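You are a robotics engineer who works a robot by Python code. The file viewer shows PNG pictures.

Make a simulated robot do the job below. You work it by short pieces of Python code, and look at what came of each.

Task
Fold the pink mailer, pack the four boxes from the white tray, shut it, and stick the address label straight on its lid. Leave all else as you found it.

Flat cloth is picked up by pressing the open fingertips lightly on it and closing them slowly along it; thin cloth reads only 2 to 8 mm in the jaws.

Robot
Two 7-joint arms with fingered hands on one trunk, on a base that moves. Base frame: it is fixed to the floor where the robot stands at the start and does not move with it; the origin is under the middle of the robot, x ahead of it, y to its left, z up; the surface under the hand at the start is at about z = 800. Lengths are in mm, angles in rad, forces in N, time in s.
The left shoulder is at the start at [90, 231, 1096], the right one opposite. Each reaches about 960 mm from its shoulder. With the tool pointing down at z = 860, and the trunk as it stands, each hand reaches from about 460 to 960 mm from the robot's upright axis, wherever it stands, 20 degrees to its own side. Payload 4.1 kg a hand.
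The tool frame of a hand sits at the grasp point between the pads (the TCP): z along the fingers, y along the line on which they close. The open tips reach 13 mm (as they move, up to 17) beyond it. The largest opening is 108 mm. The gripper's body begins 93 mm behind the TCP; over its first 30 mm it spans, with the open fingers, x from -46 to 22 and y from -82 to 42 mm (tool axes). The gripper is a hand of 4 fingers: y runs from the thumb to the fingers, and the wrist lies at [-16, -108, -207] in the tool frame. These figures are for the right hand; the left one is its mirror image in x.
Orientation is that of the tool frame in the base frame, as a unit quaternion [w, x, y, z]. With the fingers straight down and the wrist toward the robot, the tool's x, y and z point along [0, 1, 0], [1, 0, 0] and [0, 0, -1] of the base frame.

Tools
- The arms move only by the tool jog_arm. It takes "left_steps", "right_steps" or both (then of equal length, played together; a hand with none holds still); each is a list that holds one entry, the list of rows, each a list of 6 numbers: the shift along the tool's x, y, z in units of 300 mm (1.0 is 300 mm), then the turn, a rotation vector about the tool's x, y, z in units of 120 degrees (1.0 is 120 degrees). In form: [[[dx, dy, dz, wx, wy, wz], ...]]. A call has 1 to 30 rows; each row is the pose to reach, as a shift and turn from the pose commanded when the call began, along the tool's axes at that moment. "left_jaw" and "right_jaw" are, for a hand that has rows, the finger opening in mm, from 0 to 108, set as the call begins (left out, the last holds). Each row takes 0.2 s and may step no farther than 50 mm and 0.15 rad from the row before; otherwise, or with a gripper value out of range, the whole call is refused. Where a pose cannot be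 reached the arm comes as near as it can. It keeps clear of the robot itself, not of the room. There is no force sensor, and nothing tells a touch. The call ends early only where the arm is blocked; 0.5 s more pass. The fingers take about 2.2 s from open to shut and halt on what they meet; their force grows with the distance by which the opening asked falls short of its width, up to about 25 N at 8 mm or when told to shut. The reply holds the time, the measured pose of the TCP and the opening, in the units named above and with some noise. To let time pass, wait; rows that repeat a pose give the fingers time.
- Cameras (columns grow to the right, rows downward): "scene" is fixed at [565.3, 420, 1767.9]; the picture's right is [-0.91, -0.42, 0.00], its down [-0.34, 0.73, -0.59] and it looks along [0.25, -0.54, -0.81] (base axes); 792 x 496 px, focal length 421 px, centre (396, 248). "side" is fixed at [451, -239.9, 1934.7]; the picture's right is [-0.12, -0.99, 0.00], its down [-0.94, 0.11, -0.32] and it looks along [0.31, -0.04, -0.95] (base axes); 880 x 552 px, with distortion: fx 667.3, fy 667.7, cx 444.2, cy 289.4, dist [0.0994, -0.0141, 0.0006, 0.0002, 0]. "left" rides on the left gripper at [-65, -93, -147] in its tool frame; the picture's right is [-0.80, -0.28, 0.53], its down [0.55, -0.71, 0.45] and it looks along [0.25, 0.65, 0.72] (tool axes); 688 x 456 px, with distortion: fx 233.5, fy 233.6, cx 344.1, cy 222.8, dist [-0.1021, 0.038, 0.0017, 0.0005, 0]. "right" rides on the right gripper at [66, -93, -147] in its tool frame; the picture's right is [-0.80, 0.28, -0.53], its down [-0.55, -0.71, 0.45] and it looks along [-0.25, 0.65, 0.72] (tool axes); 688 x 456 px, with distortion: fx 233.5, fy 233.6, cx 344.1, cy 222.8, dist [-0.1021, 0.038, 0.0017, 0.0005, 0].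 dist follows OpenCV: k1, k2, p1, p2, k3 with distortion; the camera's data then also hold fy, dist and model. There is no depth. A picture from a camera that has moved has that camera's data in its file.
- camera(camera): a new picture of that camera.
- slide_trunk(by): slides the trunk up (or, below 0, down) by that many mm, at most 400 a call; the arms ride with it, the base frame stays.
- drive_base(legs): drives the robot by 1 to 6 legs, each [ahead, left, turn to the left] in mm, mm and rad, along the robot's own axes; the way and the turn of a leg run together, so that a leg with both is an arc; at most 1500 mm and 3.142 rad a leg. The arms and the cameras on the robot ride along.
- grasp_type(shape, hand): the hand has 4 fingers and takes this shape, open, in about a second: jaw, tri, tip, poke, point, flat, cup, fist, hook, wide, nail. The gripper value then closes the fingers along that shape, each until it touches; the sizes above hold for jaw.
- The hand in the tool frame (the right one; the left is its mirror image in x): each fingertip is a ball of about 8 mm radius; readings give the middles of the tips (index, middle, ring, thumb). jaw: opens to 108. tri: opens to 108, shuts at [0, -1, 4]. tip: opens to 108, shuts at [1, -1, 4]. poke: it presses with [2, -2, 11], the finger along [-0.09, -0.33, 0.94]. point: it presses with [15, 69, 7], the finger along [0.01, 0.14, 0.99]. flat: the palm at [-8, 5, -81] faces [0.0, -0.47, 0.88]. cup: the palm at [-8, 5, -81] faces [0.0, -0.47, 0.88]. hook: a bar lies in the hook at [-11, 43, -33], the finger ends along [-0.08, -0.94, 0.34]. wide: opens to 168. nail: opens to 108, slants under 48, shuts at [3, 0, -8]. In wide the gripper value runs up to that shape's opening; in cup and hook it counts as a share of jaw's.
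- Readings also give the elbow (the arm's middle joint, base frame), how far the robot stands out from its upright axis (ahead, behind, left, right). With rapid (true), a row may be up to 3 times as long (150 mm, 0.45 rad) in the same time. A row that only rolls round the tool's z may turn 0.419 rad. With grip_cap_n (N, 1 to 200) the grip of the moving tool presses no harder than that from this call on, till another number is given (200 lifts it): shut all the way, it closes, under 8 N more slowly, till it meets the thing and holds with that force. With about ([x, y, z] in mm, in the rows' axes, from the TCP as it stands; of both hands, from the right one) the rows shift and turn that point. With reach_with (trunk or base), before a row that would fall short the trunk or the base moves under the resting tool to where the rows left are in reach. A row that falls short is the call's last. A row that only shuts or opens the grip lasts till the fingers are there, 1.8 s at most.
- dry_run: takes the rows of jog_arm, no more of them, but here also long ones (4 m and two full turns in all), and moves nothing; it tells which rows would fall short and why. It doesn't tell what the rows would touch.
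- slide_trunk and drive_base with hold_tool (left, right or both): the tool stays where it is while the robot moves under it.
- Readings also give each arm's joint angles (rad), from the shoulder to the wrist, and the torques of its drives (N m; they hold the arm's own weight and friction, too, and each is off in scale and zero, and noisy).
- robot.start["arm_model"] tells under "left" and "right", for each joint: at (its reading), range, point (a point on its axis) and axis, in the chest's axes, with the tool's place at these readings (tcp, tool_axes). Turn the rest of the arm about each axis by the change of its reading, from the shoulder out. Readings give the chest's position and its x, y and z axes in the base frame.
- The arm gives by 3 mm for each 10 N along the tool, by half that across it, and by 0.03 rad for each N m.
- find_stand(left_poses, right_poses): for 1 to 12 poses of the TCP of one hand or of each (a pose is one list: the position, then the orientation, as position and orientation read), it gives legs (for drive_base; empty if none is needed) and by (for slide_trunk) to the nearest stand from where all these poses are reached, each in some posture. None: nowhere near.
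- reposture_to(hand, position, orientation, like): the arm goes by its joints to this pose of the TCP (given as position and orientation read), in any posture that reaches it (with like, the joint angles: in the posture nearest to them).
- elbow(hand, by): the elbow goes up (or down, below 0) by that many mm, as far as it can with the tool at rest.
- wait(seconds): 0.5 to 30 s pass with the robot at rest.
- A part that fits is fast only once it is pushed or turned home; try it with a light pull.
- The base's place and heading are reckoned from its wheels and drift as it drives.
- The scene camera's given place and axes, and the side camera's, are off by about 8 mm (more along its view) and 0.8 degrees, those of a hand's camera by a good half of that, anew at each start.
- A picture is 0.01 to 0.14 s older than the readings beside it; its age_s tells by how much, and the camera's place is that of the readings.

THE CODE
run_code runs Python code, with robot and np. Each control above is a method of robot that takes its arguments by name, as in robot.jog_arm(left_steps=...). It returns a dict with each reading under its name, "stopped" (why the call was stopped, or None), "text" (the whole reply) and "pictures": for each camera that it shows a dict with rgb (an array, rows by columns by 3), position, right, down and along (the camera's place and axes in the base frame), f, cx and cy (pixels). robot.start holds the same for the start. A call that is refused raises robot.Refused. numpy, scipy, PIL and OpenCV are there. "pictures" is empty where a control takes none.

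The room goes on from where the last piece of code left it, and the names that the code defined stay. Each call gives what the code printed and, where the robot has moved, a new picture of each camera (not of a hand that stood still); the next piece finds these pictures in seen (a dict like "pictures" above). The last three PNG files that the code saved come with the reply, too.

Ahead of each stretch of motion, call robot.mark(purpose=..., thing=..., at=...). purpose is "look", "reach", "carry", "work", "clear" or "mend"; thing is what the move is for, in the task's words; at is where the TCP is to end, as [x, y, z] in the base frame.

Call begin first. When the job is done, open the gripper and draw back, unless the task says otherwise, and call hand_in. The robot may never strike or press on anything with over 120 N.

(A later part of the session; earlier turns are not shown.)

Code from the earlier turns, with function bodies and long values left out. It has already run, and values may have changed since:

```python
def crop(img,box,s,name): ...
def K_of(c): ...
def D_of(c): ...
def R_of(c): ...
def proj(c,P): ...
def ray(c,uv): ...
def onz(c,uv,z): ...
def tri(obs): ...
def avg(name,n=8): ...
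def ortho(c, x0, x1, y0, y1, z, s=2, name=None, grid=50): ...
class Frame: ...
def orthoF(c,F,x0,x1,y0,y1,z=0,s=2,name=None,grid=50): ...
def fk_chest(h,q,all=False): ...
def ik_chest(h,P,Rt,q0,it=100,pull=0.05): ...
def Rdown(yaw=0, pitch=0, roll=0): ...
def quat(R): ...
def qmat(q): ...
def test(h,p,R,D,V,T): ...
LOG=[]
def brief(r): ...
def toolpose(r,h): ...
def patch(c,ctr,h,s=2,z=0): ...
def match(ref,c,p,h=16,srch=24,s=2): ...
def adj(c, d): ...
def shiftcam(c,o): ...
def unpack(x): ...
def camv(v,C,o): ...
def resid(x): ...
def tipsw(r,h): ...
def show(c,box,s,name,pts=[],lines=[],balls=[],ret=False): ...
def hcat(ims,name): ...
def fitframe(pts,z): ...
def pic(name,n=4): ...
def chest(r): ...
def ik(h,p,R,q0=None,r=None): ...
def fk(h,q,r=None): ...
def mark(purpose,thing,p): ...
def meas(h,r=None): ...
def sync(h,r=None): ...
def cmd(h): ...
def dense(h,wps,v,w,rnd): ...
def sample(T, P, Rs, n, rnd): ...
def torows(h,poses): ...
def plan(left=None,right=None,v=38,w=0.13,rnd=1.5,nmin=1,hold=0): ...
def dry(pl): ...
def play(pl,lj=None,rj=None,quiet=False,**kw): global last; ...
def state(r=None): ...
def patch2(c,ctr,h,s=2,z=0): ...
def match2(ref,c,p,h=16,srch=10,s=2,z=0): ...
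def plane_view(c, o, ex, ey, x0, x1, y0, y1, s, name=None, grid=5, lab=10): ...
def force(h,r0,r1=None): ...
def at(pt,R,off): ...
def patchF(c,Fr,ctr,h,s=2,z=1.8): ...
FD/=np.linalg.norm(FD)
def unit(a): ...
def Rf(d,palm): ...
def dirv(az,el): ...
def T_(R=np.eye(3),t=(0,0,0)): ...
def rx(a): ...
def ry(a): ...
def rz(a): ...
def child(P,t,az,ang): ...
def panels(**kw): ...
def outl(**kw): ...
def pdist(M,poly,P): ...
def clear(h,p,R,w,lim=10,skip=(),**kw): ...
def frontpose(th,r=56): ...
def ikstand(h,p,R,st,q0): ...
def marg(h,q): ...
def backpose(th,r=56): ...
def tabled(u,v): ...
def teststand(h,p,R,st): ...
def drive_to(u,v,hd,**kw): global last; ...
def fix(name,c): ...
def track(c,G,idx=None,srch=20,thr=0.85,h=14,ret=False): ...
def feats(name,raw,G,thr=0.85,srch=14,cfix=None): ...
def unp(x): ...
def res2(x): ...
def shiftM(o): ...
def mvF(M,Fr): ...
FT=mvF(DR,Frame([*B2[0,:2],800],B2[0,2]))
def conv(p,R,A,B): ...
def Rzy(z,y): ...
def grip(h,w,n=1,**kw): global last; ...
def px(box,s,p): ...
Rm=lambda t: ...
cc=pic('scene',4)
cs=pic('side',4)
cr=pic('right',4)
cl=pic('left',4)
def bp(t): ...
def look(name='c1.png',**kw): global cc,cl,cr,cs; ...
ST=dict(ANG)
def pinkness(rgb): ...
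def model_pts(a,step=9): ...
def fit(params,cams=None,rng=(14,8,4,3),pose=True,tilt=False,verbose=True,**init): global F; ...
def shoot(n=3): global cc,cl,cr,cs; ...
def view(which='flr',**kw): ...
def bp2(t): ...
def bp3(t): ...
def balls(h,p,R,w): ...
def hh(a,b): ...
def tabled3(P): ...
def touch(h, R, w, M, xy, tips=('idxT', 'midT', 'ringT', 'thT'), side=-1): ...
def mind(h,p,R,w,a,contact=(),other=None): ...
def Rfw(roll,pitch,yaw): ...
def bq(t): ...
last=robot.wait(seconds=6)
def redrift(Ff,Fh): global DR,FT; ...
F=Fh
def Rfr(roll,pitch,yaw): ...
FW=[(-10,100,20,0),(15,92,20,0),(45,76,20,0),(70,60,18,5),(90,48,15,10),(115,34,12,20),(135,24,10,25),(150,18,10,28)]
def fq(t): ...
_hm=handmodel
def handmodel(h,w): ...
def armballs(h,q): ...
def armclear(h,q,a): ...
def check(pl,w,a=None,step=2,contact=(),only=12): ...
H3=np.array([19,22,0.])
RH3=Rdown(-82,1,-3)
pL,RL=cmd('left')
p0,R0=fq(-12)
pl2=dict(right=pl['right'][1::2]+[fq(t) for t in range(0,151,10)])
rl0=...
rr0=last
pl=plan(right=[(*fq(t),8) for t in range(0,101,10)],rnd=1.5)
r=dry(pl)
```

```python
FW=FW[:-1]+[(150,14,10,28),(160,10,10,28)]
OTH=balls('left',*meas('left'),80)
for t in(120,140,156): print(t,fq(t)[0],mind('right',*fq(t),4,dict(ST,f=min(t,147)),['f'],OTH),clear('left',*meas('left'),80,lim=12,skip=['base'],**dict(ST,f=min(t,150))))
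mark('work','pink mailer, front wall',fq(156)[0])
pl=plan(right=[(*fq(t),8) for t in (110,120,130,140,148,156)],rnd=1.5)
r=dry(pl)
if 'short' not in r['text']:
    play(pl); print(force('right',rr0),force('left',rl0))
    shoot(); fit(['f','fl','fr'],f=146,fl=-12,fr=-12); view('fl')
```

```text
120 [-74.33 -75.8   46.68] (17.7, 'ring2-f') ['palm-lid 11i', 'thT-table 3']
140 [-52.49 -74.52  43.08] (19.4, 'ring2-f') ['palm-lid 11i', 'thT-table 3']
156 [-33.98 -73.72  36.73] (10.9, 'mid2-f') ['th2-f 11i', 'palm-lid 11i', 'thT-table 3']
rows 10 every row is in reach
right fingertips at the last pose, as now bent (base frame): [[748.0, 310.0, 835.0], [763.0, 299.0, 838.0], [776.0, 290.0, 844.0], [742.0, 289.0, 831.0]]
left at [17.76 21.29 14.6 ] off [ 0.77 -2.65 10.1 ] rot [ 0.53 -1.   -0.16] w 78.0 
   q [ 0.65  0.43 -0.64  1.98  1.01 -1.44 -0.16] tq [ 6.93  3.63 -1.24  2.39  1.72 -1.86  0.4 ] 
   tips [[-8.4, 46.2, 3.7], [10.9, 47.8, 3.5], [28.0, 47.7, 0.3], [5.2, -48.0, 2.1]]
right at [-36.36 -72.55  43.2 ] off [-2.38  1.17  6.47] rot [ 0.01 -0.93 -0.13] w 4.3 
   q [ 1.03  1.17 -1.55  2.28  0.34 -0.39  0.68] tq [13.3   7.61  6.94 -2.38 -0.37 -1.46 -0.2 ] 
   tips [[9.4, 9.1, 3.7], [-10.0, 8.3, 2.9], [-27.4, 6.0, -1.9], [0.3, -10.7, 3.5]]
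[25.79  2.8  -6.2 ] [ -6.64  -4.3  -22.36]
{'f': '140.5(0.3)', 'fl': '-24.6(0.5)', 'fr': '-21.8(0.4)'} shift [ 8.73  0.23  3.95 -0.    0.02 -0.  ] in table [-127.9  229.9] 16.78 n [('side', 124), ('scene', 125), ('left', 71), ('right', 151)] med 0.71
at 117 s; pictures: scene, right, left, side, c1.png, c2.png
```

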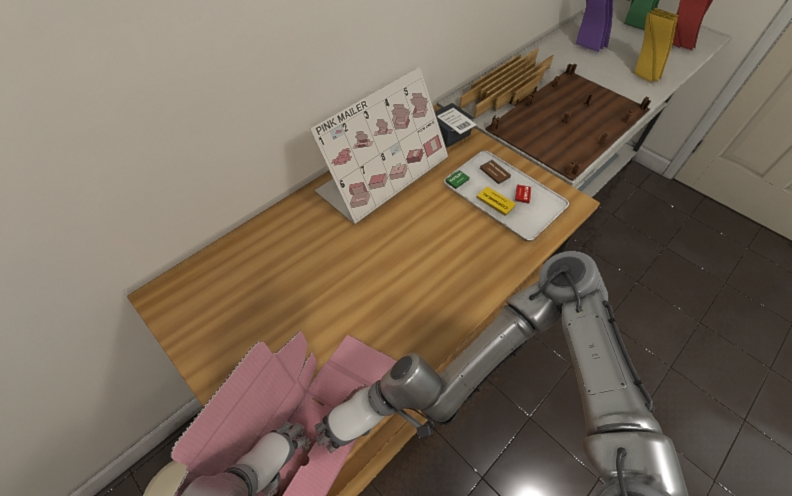

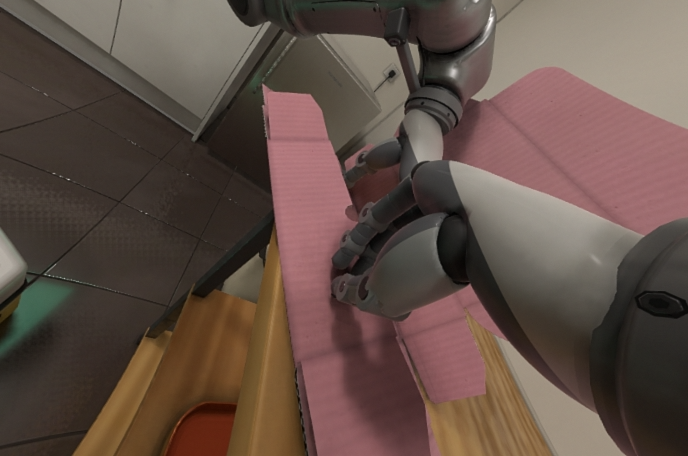

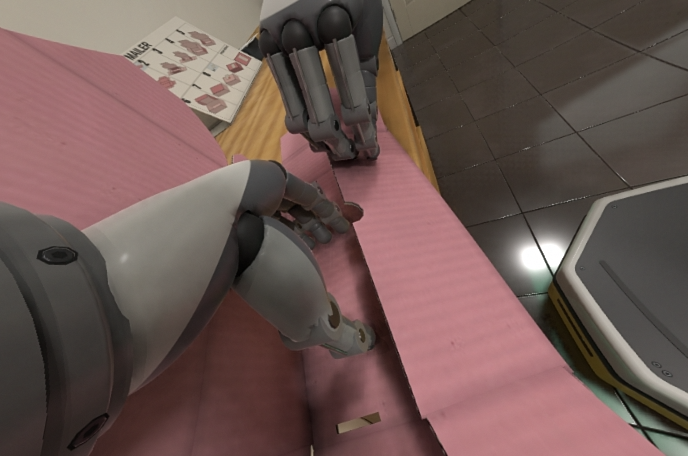

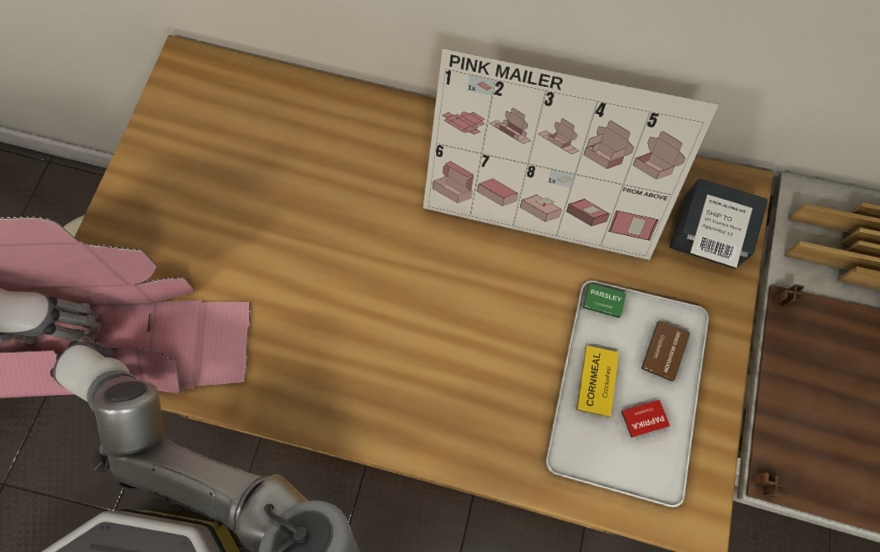

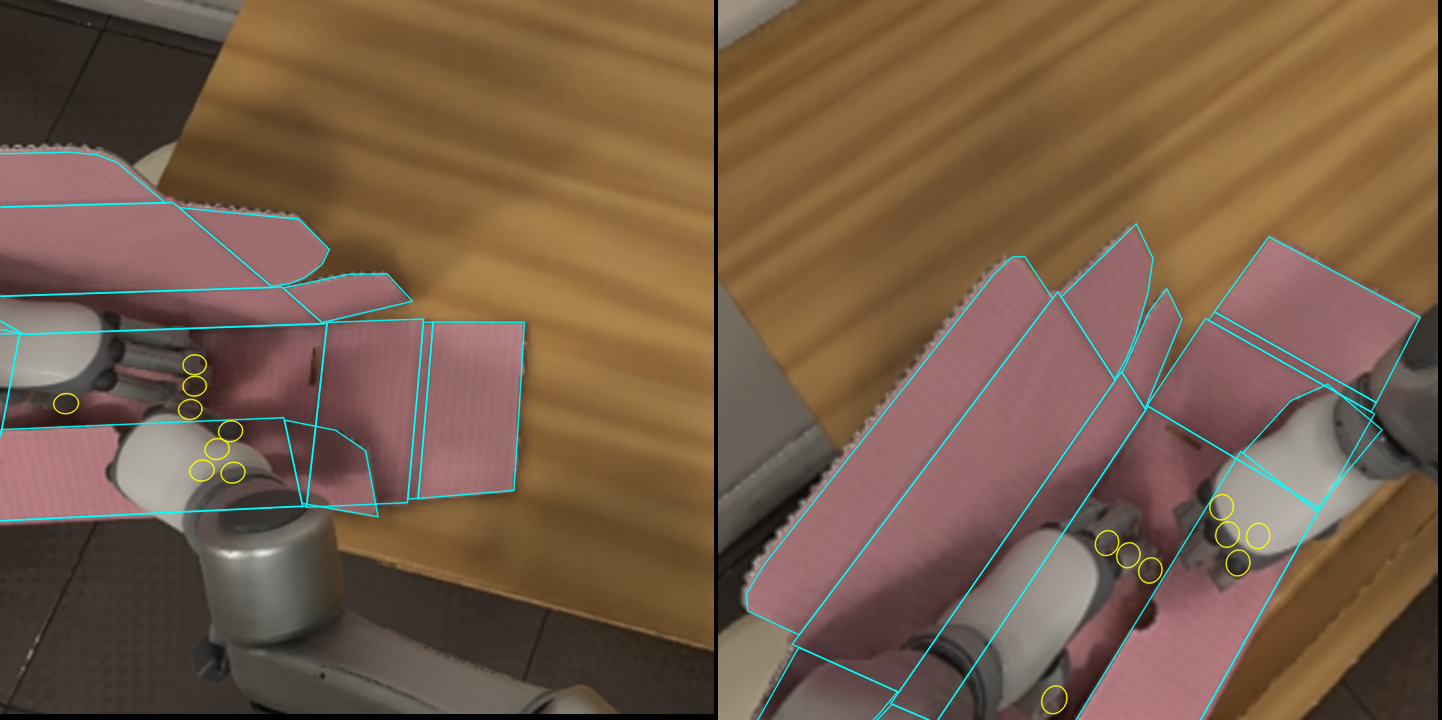

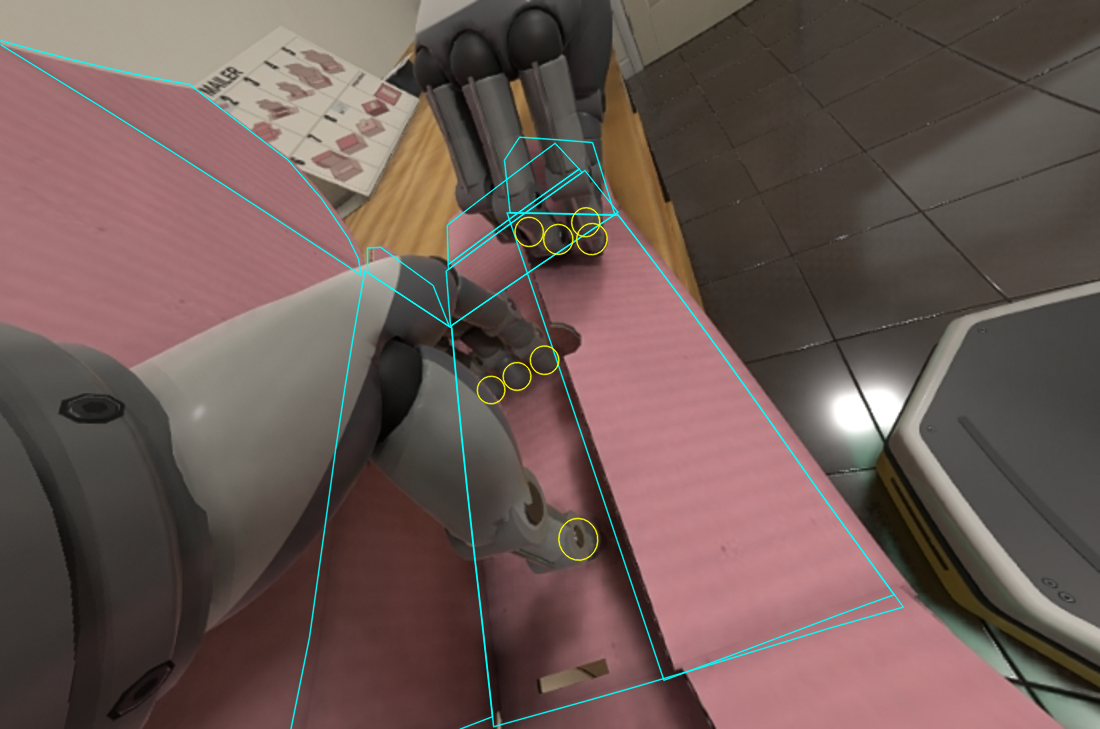

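```python
p,R=cmd('right')
play(plan(right=[(p+[1,0,-4.5],R,3)],rnd=0.5),quiet=True)
last=robot.wait(seconds=7); state(); shoot(); fit(['f','fl','fr'])
mark('work','pink mailer, front wall',fq(68)[0])
pl=plan(right=[(*fq(t),9) for t in (135,120,105,90,78,68)],rnd=1.5,hold=1)
r=dry(pl)
if 'short' not in r['text']:
    play(pl,quiet=True); shoot(); F_=F
    for f0 in (95,85,75):
        F=F_; fit(['f','fl','fr','b'],f=f0,fl=-15,fr=-15)
    print(clear('right',*meas('right'),4,lim=25,**ST)); view('fl')
```

```text
left at [10.46 20.4  14.5 ] off [ 0.59 -2.7  10.  ] rot [ 0.34 -0.93 -0.04] w 78.7 
   q [ 0.65  0.43 -0.64  1.97  1.01 -1.44 -0.16] tq [ 7.45  2.7  -1.06  3.08  1.59 -1.56  0.45] 
   tips [[-8.4, 46.2, 3.7], [10.6, 46.4, 3.3], [28.0, 47.7, 0.3], [4.2, -49.4, 1.9]]
right at [-48.66 -72.61  42.6 ] off [-1.96 -1.78 10.37] rot [-0.4  -1.62 -0.6 ] w 4.6 
   q [ 1.01  1.17 -1.54  2.27  0.32 -0.4   0.68] tq [11.64  4.43  4.41 -1.3   0.28 -0.81 -0.01] 
   tips [[9.4, 9.1, 3.7], [-9.8, 9.7, 4.0], [-28.2, 9.0, -1.2], [0.3, -10.7, 3.5]]
{'f': '140.9(0.3)', 'fl': '-26.6(0.6)', 'fr': '-23.3(0.4)'} shift [ 2.47  0.76  1.21 -0.    0.02 -0.  ] in table [-125.76  231.34] 17.99 n [('side', 125), ('scene', 130), ('left', 70), ('right', 146)] med 0.72
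rows 12 every row is in reach
right fingertips at the last pose, as now bent (base frame): [[675.0, 299.0, 827.0], [684.0, 297.0, 844.0], [689.0, 293.0, 862.0], [682.0, 278.0, 830.0]]
{'f': '109.2(0.4)', 'fl': '7.3(0.9)', 'fr': '-8.0(0.7)', 'b': '77.0(0.1)'} shift [-28.07  -5.87   5.77   0.    -0.    -0.  ] in table [-150.65  217.08] 23.76 n [('side', 37), ('scene', 92), ('left', 19), ('right', 59)] med 0.95
{'f': '87.6(0.6)', 'fl': '1.9(1.5)', 'fr': '-22.0(0.8)', 'b': '79.8(0.2)'} shift [-9.72 -4.9   7.51  0.   -0.   -0.  ] in table [-133.5   223.67] 25.51 n [('side', 62), ('scene', 57), ('left', 33), ('right', 53)] med 0.87
{'f': '55.7(0.4)', 'fl': '-12.7(0.7)', 'fr': '-11.0(0.4)', 'b': '83.6(0.1)'} shift [ 4.9  -2.48  7.   -0.    0.   -0.  ] in table [-120.34  230.49] 25.0 n [('side', 87), ('scene', 129), ('left', 79), ('right', 62)] med 0.69
['ringT-f -4o']
at 128 s; pictures: scene, right, side, c1.png, c2.png
```

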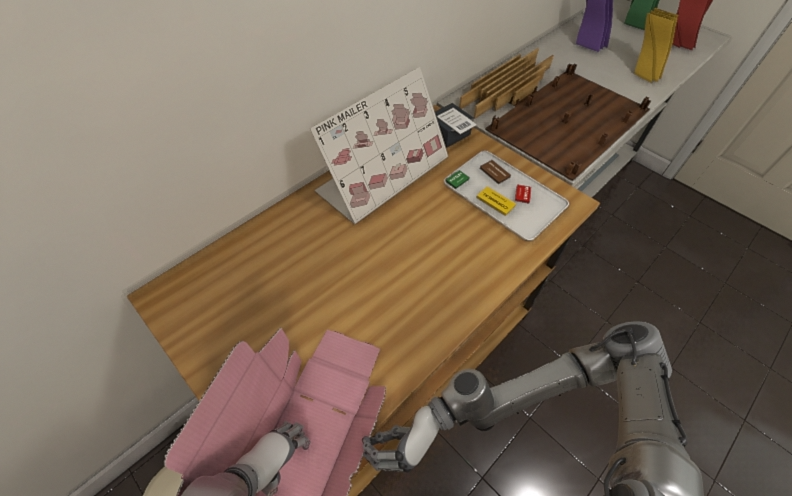

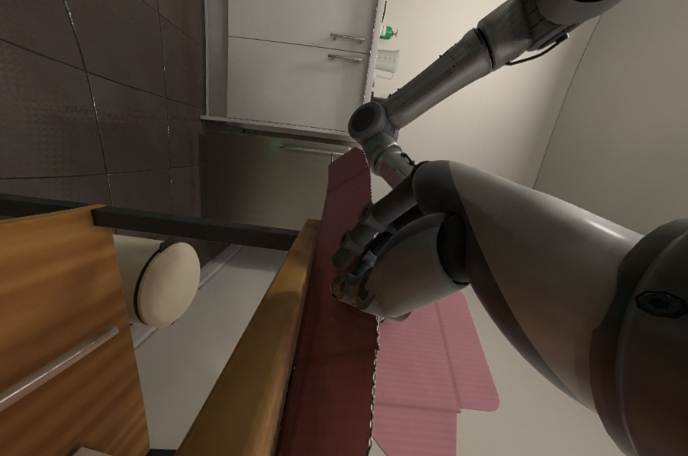

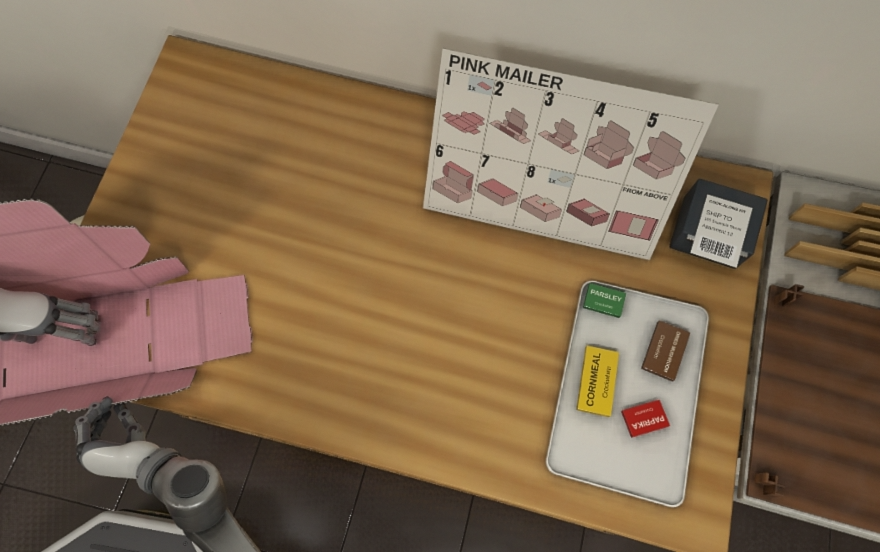

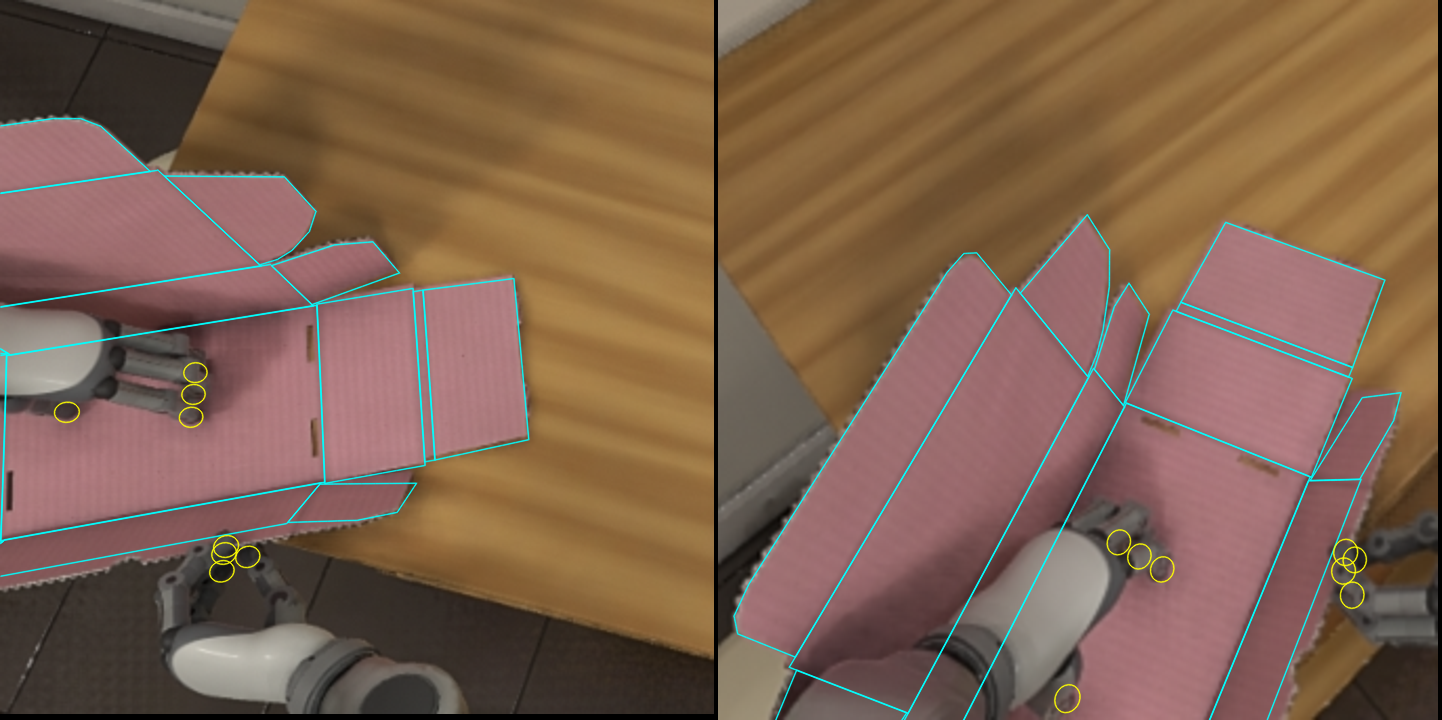

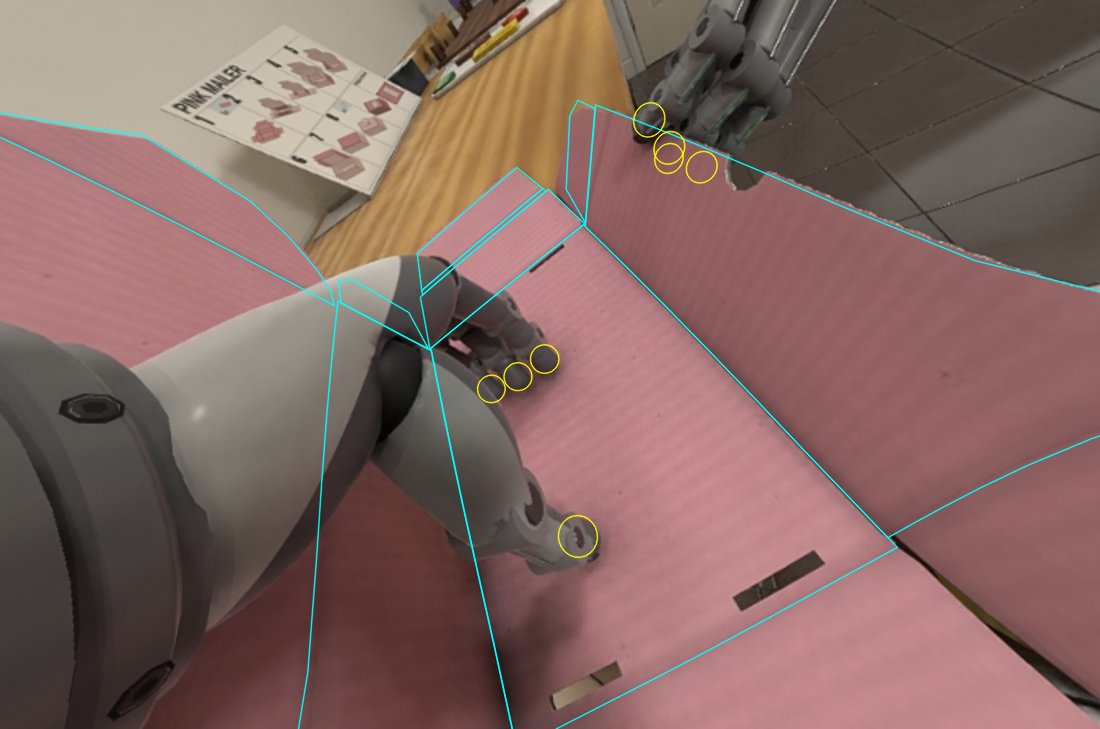

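```python
shoot()
r=fit(['f','b','fl','fr'],f=55)
print(r)
print(ST)
print(F.o,F.th, FT.o, FT.th)
view()
state()
```

```text
{'f': '47.6(0.2)', 'b': '84.1(0.0)', 'fl': '-11.0(0.6)', 'fr': '-4.5(0.3)'} shift [ 2.37  0.38  0.14 -0.    0.    0.  ] in table [-118.35  231.83] 25.14 n [('side', 139), ('scene', 155), ('left', 98), ('right', 73)] med 0.71
None
{'f': np.float64(47.618121561337), 'b': np.float64(84.11411086494894), 'fl': np.float64(-10.955162932934158), 'fr': np.float64(-4.467511895710256), 'bl': -13, 'br': -13, 'lid': np.float64(0.44697842220336087), 'tuck': 0, 'dl': 0, 'dr': 0, 'l': 0, 'r': 0, 'l2': 0, 'r2': 0}
[809.58 362.01 800.  ] 0.0722249298650256 [836.98 103.17 800.  ] -0.366552659805938
left at [ 4.11 20.45 14.4 ] off [ 0.45 -3.27  9.9 ] rot [ 0.34 -0.75  0.07] w 78.1 
   q [ 0.65  0.43 -0.64  1.98  1.01 -1.44 -0.15] tq [ 7.2   3.82 -0.77  2.65  1.17 -1.55  0.24] 
   tips [[-8.4, 46.2, 3.7], [10.6, 46.4, 3.3], [28.0, 47.7, 0.3], [4.7, -47.6, 1.5]]
right at [-138.39  -64.39   35.7 ] off [-1.05  0.36  1.29] rot [-0.05  0.55  0.03] w 3.1 
   q [ 0.24  1.16 -0.99  2.18 -0.39  0.2   0.02] tq [ 9.72 10.43  8.74  6.81 -0.01  0.26 -0.07] 
   tips [[9.4, 9.1, 3.7], [-10.6, 2.6, 2.8], [-25.9, -2.5, -4.7], [0.3, -10.7, 3.5]]
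at 128 s; pictures: c1.png, c2.png, c3.png
```

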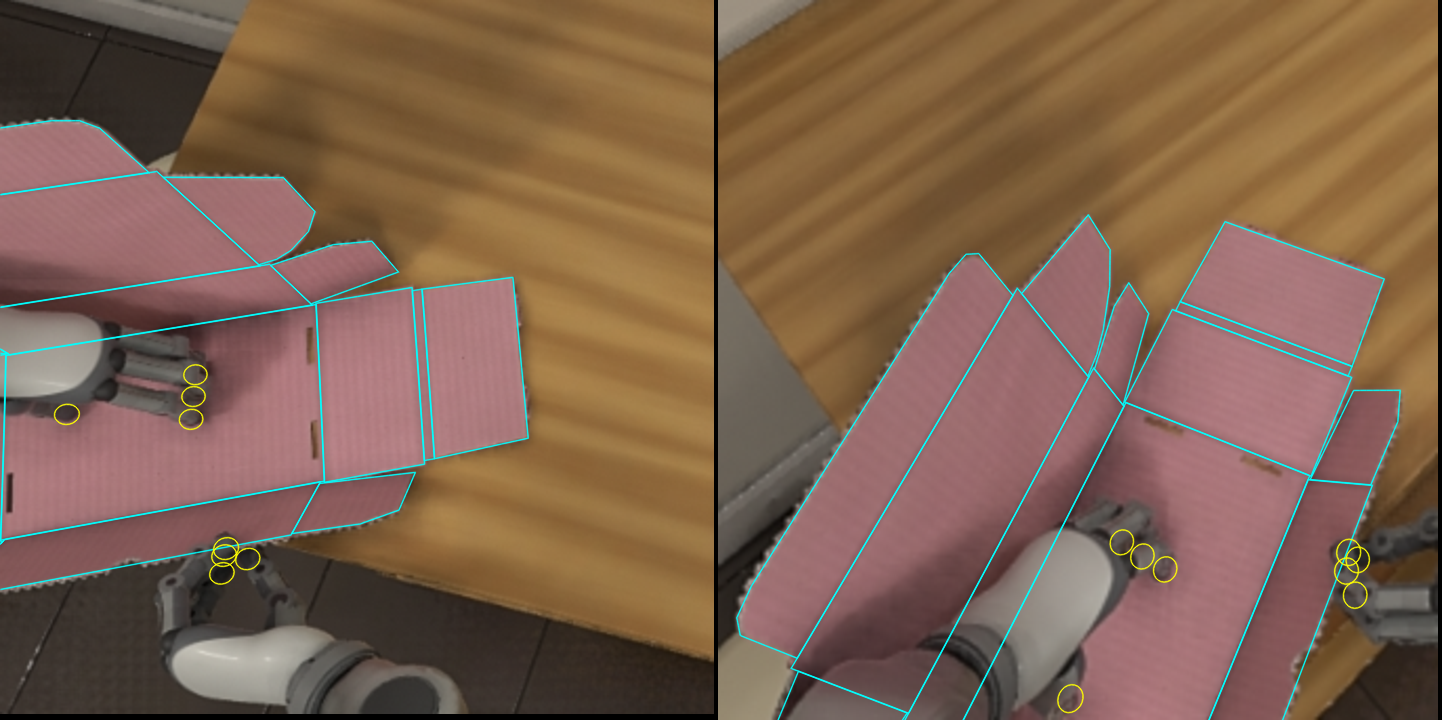

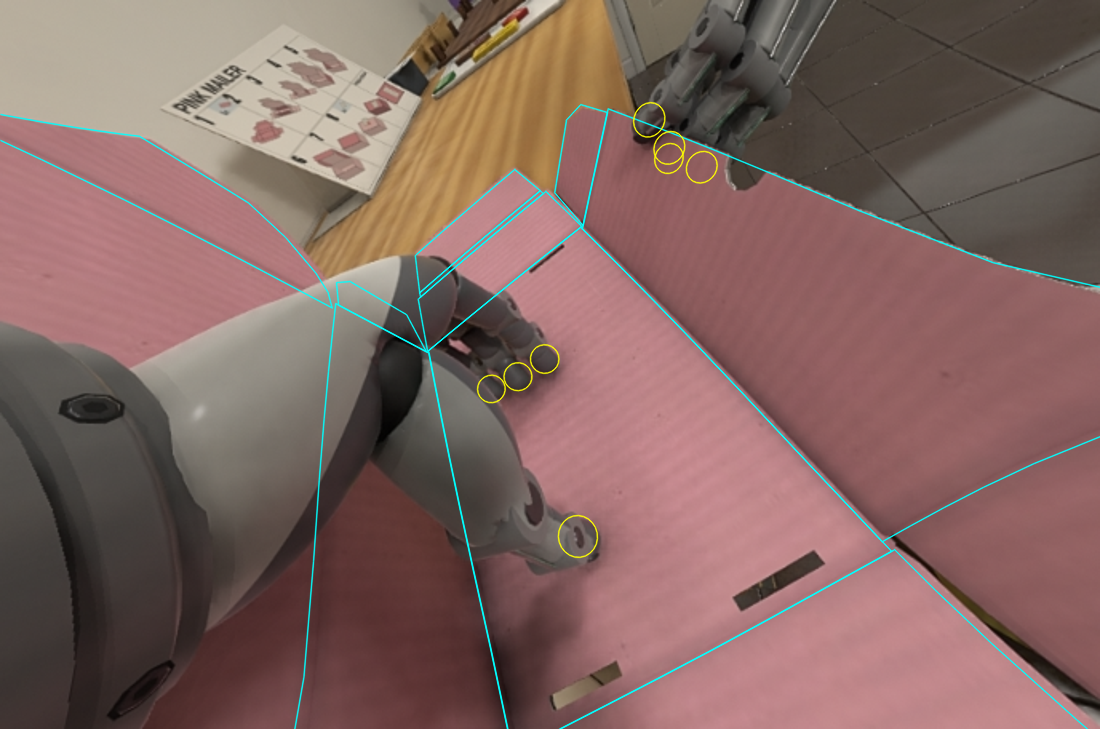

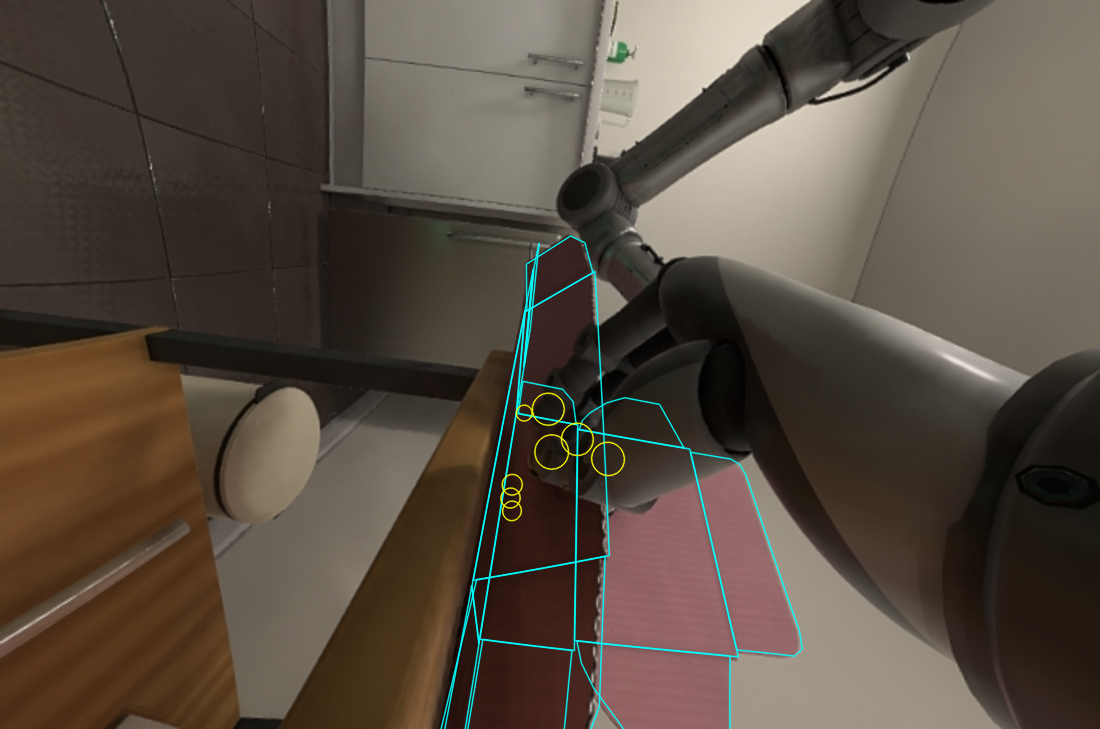

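```python
from PIL import Image
Image.fromarray(cs['rgb'] if isinstance(cs,dict) else cs.rgb).resize((1320,828),Image.LANCZOS).save('a.png')
Image.fromarray(cc['rgb'] if isinstance(cc,dict) else cc.rgb).resize((1320,827),Image.LANCZOS).save('b.png')
import inspect
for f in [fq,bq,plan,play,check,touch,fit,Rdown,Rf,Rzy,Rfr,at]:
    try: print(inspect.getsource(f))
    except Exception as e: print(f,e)
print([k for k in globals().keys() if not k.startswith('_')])
```

```text
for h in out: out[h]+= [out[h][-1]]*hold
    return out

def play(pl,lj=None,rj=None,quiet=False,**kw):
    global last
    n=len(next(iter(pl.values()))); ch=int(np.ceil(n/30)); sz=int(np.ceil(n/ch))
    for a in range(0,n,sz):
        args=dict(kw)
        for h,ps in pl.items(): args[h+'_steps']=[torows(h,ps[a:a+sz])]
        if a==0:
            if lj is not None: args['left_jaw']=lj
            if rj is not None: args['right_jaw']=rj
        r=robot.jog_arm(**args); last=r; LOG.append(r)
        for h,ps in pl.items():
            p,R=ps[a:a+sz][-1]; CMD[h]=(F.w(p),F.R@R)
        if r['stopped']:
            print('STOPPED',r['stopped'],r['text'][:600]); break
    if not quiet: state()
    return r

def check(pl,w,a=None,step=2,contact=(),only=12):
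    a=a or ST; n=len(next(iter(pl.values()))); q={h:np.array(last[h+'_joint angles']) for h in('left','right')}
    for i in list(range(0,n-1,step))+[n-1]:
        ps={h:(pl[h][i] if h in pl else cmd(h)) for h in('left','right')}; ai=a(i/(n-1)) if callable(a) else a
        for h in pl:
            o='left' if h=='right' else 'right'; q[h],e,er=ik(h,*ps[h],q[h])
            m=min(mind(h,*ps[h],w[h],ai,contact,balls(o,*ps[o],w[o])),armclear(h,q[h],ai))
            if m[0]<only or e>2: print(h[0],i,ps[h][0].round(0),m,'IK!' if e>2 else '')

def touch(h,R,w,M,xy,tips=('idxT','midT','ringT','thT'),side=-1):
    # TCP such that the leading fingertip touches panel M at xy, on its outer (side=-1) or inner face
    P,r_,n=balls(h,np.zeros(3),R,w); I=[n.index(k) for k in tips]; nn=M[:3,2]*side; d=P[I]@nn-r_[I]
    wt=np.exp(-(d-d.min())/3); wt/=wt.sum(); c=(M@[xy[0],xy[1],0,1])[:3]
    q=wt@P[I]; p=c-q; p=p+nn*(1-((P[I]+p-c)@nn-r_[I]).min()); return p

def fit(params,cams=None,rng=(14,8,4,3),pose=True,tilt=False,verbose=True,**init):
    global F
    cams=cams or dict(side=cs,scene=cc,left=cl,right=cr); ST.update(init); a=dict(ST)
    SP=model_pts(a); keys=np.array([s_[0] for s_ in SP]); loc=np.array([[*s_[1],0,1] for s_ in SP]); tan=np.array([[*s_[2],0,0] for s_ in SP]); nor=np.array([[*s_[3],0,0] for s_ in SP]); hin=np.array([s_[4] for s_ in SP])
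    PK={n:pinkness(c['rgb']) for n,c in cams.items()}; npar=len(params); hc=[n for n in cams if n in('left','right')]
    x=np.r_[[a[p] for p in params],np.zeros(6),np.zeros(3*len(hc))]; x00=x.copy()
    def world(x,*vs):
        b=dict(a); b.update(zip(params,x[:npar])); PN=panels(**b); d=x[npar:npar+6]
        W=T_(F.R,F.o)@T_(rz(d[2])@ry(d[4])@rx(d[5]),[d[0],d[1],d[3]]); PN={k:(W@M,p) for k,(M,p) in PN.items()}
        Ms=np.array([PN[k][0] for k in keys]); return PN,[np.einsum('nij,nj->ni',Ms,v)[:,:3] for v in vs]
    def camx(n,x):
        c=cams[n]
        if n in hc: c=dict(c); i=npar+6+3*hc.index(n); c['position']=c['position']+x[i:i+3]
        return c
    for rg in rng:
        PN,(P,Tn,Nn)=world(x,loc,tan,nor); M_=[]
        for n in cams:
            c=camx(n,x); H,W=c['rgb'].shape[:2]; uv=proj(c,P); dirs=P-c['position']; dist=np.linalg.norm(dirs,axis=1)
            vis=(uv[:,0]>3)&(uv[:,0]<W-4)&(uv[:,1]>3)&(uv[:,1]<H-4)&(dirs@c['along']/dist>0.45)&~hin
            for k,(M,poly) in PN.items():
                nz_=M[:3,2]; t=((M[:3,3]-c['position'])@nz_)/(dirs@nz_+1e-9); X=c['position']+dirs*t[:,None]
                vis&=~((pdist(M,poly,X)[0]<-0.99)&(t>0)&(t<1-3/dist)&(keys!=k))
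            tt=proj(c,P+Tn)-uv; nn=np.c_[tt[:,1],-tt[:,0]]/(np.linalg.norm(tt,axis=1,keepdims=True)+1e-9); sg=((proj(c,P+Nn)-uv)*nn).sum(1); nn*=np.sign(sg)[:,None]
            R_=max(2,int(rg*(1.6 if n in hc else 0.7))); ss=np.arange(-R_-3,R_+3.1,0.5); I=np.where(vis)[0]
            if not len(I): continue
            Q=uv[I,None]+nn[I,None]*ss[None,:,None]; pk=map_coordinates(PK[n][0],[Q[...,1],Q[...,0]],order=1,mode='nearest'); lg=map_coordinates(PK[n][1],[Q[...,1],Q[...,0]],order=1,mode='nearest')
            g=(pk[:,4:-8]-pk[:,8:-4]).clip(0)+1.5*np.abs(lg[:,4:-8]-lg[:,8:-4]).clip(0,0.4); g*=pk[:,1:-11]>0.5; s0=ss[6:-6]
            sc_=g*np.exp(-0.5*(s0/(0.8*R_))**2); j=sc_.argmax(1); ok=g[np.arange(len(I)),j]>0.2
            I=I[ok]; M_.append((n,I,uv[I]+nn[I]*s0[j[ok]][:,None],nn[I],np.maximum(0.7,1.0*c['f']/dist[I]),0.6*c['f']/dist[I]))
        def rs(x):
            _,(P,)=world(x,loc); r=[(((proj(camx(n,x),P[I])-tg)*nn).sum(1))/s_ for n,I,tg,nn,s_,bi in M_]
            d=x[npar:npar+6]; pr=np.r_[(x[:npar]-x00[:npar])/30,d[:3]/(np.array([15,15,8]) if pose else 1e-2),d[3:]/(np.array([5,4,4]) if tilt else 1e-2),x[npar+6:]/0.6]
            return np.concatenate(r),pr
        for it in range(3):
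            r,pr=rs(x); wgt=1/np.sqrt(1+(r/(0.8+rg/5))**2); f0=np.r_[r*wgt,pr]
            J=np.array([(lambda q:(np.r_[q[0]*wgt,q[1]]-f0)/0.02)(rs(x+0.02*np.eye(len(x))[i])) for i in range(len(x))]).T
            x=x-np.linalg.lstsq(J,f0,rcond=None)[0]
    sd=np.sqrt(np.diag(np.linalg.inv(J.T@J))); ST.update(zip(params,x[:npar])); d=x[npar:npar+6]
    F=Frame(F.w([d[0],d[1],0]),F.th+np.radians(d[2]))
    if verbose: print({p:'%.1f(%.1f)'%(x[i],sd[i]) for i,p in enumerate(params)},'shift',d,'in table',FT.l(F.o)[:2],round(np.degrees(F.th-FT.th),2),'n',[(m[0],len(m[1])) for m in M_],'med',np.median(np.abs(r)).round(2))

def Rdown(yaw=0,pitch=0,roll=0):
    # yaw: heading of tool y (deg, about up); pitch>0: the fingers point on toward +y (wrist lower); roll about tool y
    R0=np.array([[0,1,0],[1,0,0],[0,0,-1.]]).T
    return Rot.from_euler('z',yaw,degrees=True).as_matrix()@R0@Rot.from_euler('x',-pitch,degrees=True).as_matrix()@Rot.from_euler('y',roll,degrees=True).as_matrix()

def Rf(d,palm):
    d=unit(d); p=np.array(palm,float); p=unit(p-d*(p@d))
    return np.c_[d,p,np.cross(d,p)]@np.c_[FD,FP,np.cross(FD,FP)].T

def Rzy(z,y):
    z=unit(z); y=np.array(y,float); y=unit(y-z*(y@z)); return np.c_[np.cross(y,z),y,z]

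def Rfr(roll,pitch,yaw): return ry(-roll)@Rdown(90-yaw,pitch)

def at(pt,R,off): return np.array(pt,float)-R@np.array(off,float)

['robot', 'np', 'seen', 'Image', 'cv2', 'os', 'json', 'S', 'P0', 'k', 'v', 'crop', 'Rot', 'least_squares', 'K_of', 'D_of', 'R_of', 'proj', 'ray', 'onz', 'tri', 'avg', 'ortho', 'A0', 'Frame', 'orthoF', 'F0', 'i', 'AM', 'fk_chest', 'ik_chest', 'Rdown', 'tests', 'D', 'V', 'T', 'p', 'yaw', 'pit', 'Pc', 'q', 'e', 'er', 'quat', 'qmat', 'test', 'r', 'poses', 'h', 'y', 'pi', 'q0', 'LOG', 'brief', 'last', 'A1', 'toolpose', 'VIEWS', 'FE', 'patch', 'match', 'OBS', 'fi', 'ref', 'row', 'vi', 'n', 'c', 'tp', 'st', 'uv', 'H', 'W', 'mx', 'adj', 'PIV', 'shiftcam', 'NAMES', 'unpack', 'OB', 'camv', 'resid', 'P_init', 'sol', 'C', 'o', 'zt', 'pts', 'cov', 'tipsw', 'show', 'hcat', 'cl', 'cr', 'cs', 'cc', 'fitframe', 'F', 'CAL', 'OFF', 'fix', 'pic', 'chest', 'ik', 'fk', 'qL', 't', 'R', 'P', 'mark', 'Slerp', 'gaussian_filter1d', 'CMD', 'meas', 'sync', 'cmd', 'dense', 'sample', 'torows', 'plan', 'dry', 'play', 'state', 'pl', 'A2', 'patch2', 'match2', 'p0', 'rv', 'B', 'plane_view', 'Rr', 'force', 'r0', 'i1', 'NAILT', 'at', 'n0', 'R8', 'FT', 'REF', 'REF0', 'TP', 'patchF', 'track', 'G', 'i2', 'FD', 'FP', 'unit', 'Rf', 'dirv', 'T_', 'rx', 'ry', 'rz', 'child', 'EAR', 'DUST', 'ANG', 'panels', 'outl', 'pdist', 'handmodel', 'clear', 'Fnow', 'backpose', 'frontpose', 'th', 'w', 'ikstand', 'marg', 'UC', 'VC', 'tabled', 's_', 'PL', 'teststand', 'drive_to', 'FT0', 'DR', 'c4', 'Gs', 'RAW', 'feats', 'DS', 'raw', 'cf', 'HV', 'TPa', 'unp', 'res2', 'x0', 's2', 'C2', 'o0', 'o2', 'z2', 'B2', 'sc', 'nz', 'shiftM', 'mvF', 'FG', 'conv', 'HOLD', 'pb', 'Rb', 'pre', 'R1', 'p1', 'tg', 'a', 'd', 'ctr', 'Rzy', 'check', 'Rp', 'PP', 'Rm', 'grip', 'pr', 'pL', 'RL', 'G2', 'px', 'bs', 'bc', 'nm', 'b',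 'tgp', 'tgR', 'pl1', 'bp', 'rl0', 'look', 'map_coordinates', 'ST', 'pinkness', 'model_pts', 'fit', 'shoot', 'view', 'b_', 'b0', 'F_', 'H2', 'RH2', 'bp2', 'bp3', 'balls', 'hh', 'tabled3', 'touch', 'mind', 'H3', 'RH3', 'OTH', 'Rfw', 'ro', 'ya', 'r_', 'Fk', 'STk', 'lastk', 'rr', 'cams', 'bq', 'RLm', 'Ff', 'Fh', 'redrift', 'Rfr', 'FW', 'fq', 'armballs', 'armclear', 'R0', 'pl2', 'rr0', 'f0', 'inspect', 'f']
at 128 s; pictures: a.png, b.png
```

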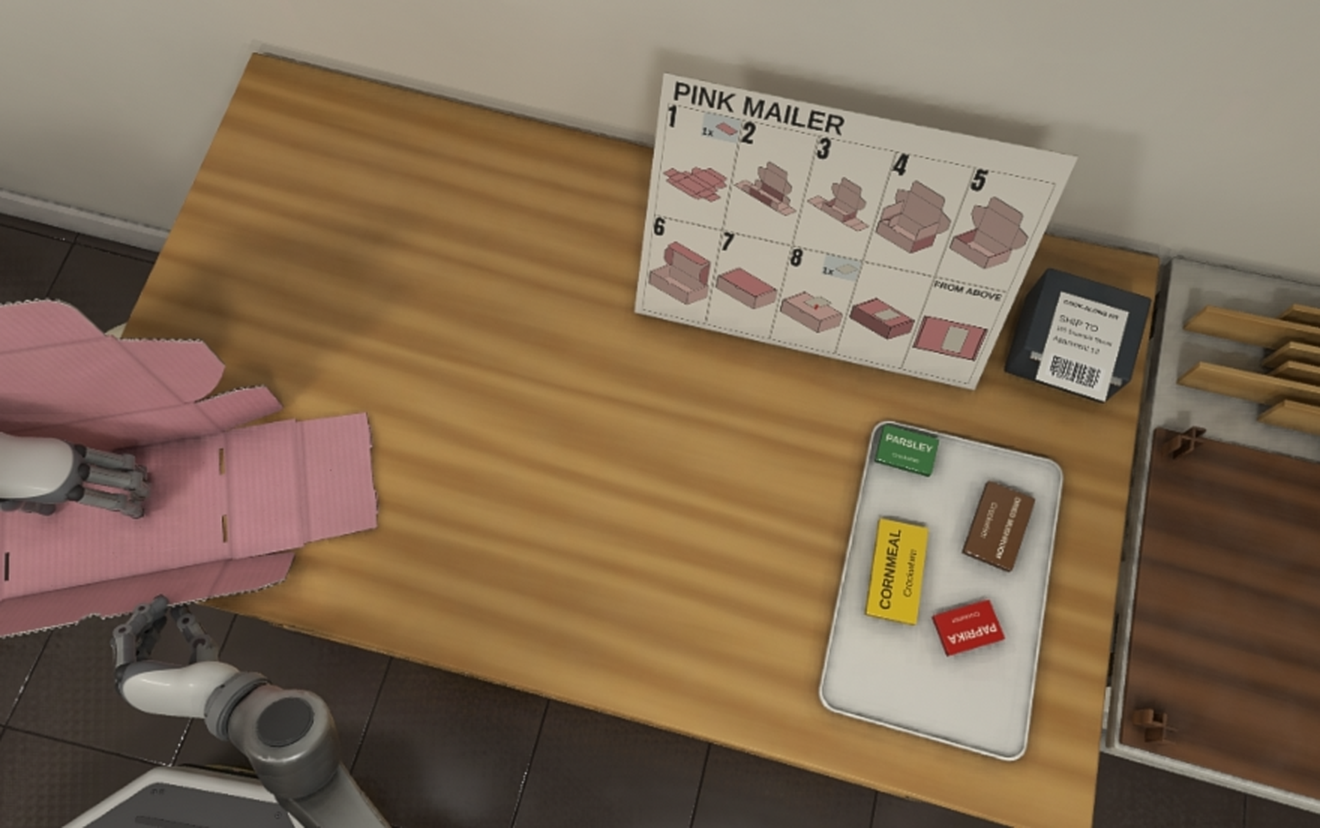

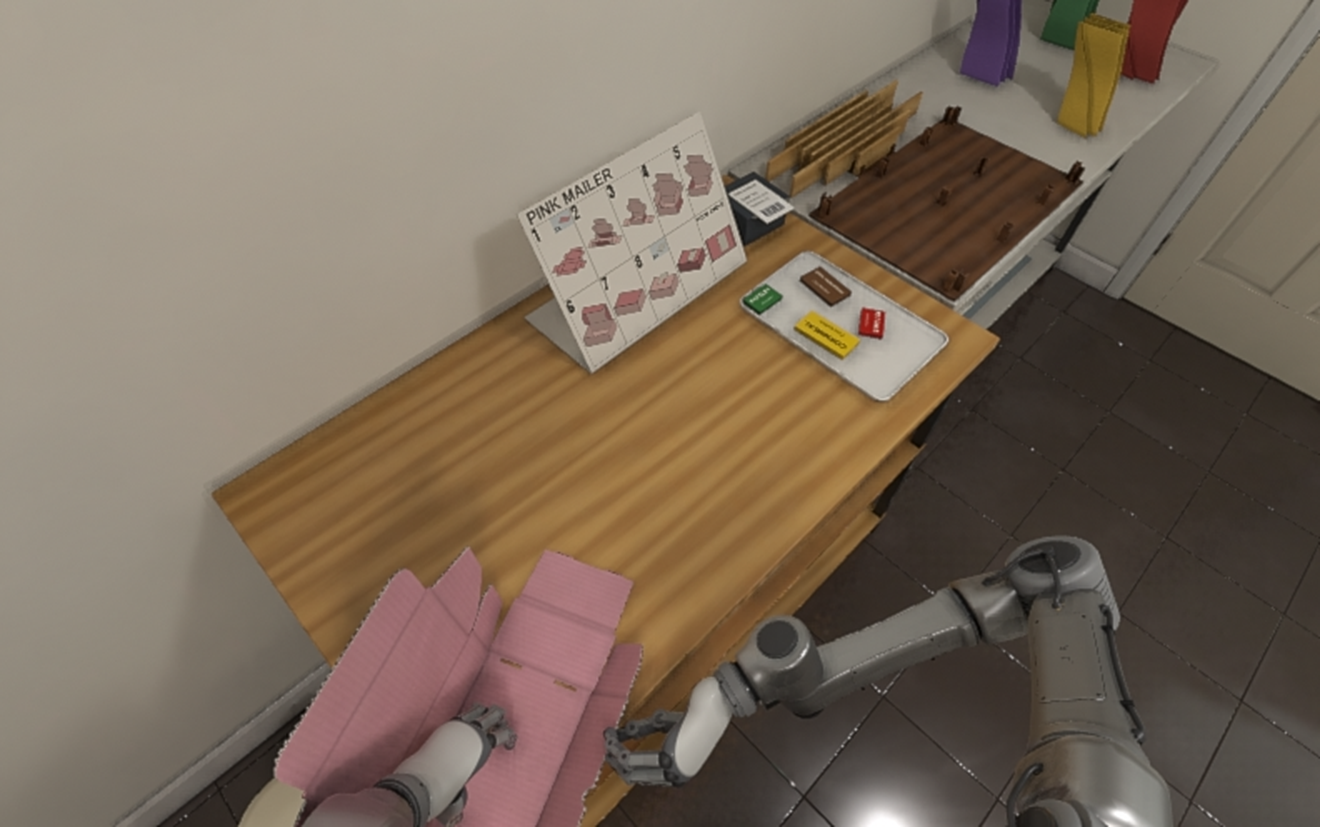

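```python
M=panels(**ST)['f'][0]
T=F.l(tipsw(last,'right'))
print((np.linalg.inv(M)@np.c_[T,np.ones(4)].T).T)
print(F.l(tipsw(last,'left')))
a=Image.fromarray(cl['rgb']).crop((370,30,510,140)).resize((840,660),Image.LANCZOS)
b=Image.fromarray((np.clip(cr['rgb']*2.0,0,255)).astype(np.uint8)).crop((300,200,440,310)).resize((840,660),Image.LANCZOS)
im=Image.new('RGB',(1680,660)); im.paste(a,(0,0)); im.paste(b,(840,0)); im.save('a.png')
for r in LOG[-8:]:
    print(r['time'] if 'time' in r else '', F.l(r['right_position']) if 'right_position' in r else list(r.keys()), r['right_fingertips'], r['right_gripper_width'])
```

```text
[[ 63.42  53.52 -29.66   1.  ]
 [ 69.16  62.77 -11.64   1.  ]
 [ 79.76  71.35  -0.22   1.  ]
 [ 61.84  74.01 -22.41   1.  ]]
[[ -8.65 -24.81  11.52]
 [ 10.26 -26.75  11.16]
 [ 27.57 -29.63  13.48]
 [ 13.1   67.4   12.22]]
84.8 [ -75.84 -210.09   15.3 ] [[9.6, 43.6, 3.6], [-9.7, 43.1, 3.8], [-27.3, 44.5, -0.5], [-4.9, -43.2, 2.9]] 68.6
97.1 [ -75.55 -210.21   15.3 ] [[9.3, 43.2, 4.0], [-10.0, 41.8, 3.3], [-27.3, 44.5, -0.5], [-4.7, -42.6, 1.9]] 68.5
101.3 [-141.63 -200.61   75.  ] [[9.4, 9.1, 3.7], [-9.4, 9.7, 3.5], [-27.8, 9.5, 0.2], [0.3, -10.7, 3.5]] 4.7
110.5 [-164.55  -46.36  -47.4 ] [[9.4, 9.1, 3.7], [-9.4, 9.7, 3.5], [-27.8, 9.5, 0.2], [0.3, -10.7, 3.5]] 4.8
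114.4 [-129.52  -48.59   48.3 ] [[9.4, 9.1, 3.7], [-9.4, 9.7, 3.5], [-27.9, 11.6, 1.2], [0.3, -10.7, 3.5]] 5.0
116.9 [-69.03 -59.18  43.2 ] [[9.4, 9.1, 3.7], [-10.0, 8.3, 2.9], [-27.4, 6.0, -1.9], [0.3, -10.7, 3.5]] 4.3
118.1 [-69.14 -60.68  43.2 ] [[9.4, 9.1, 3.7], [-9.8, 9.7, 4.0], [-27.9, 8.0, -0.7], [0.3, -10.7, 3.5]] 4.3
128.0 [-138.39  -64.39   35.7 ] [[9.4, 9.1, 3.7], [-10.6, 2.6, 2.8], [-25.9, -2.5, -4.7], [0.3, -10.7, 3.5]] 3.1
at 128 s; pictures: a.png
```

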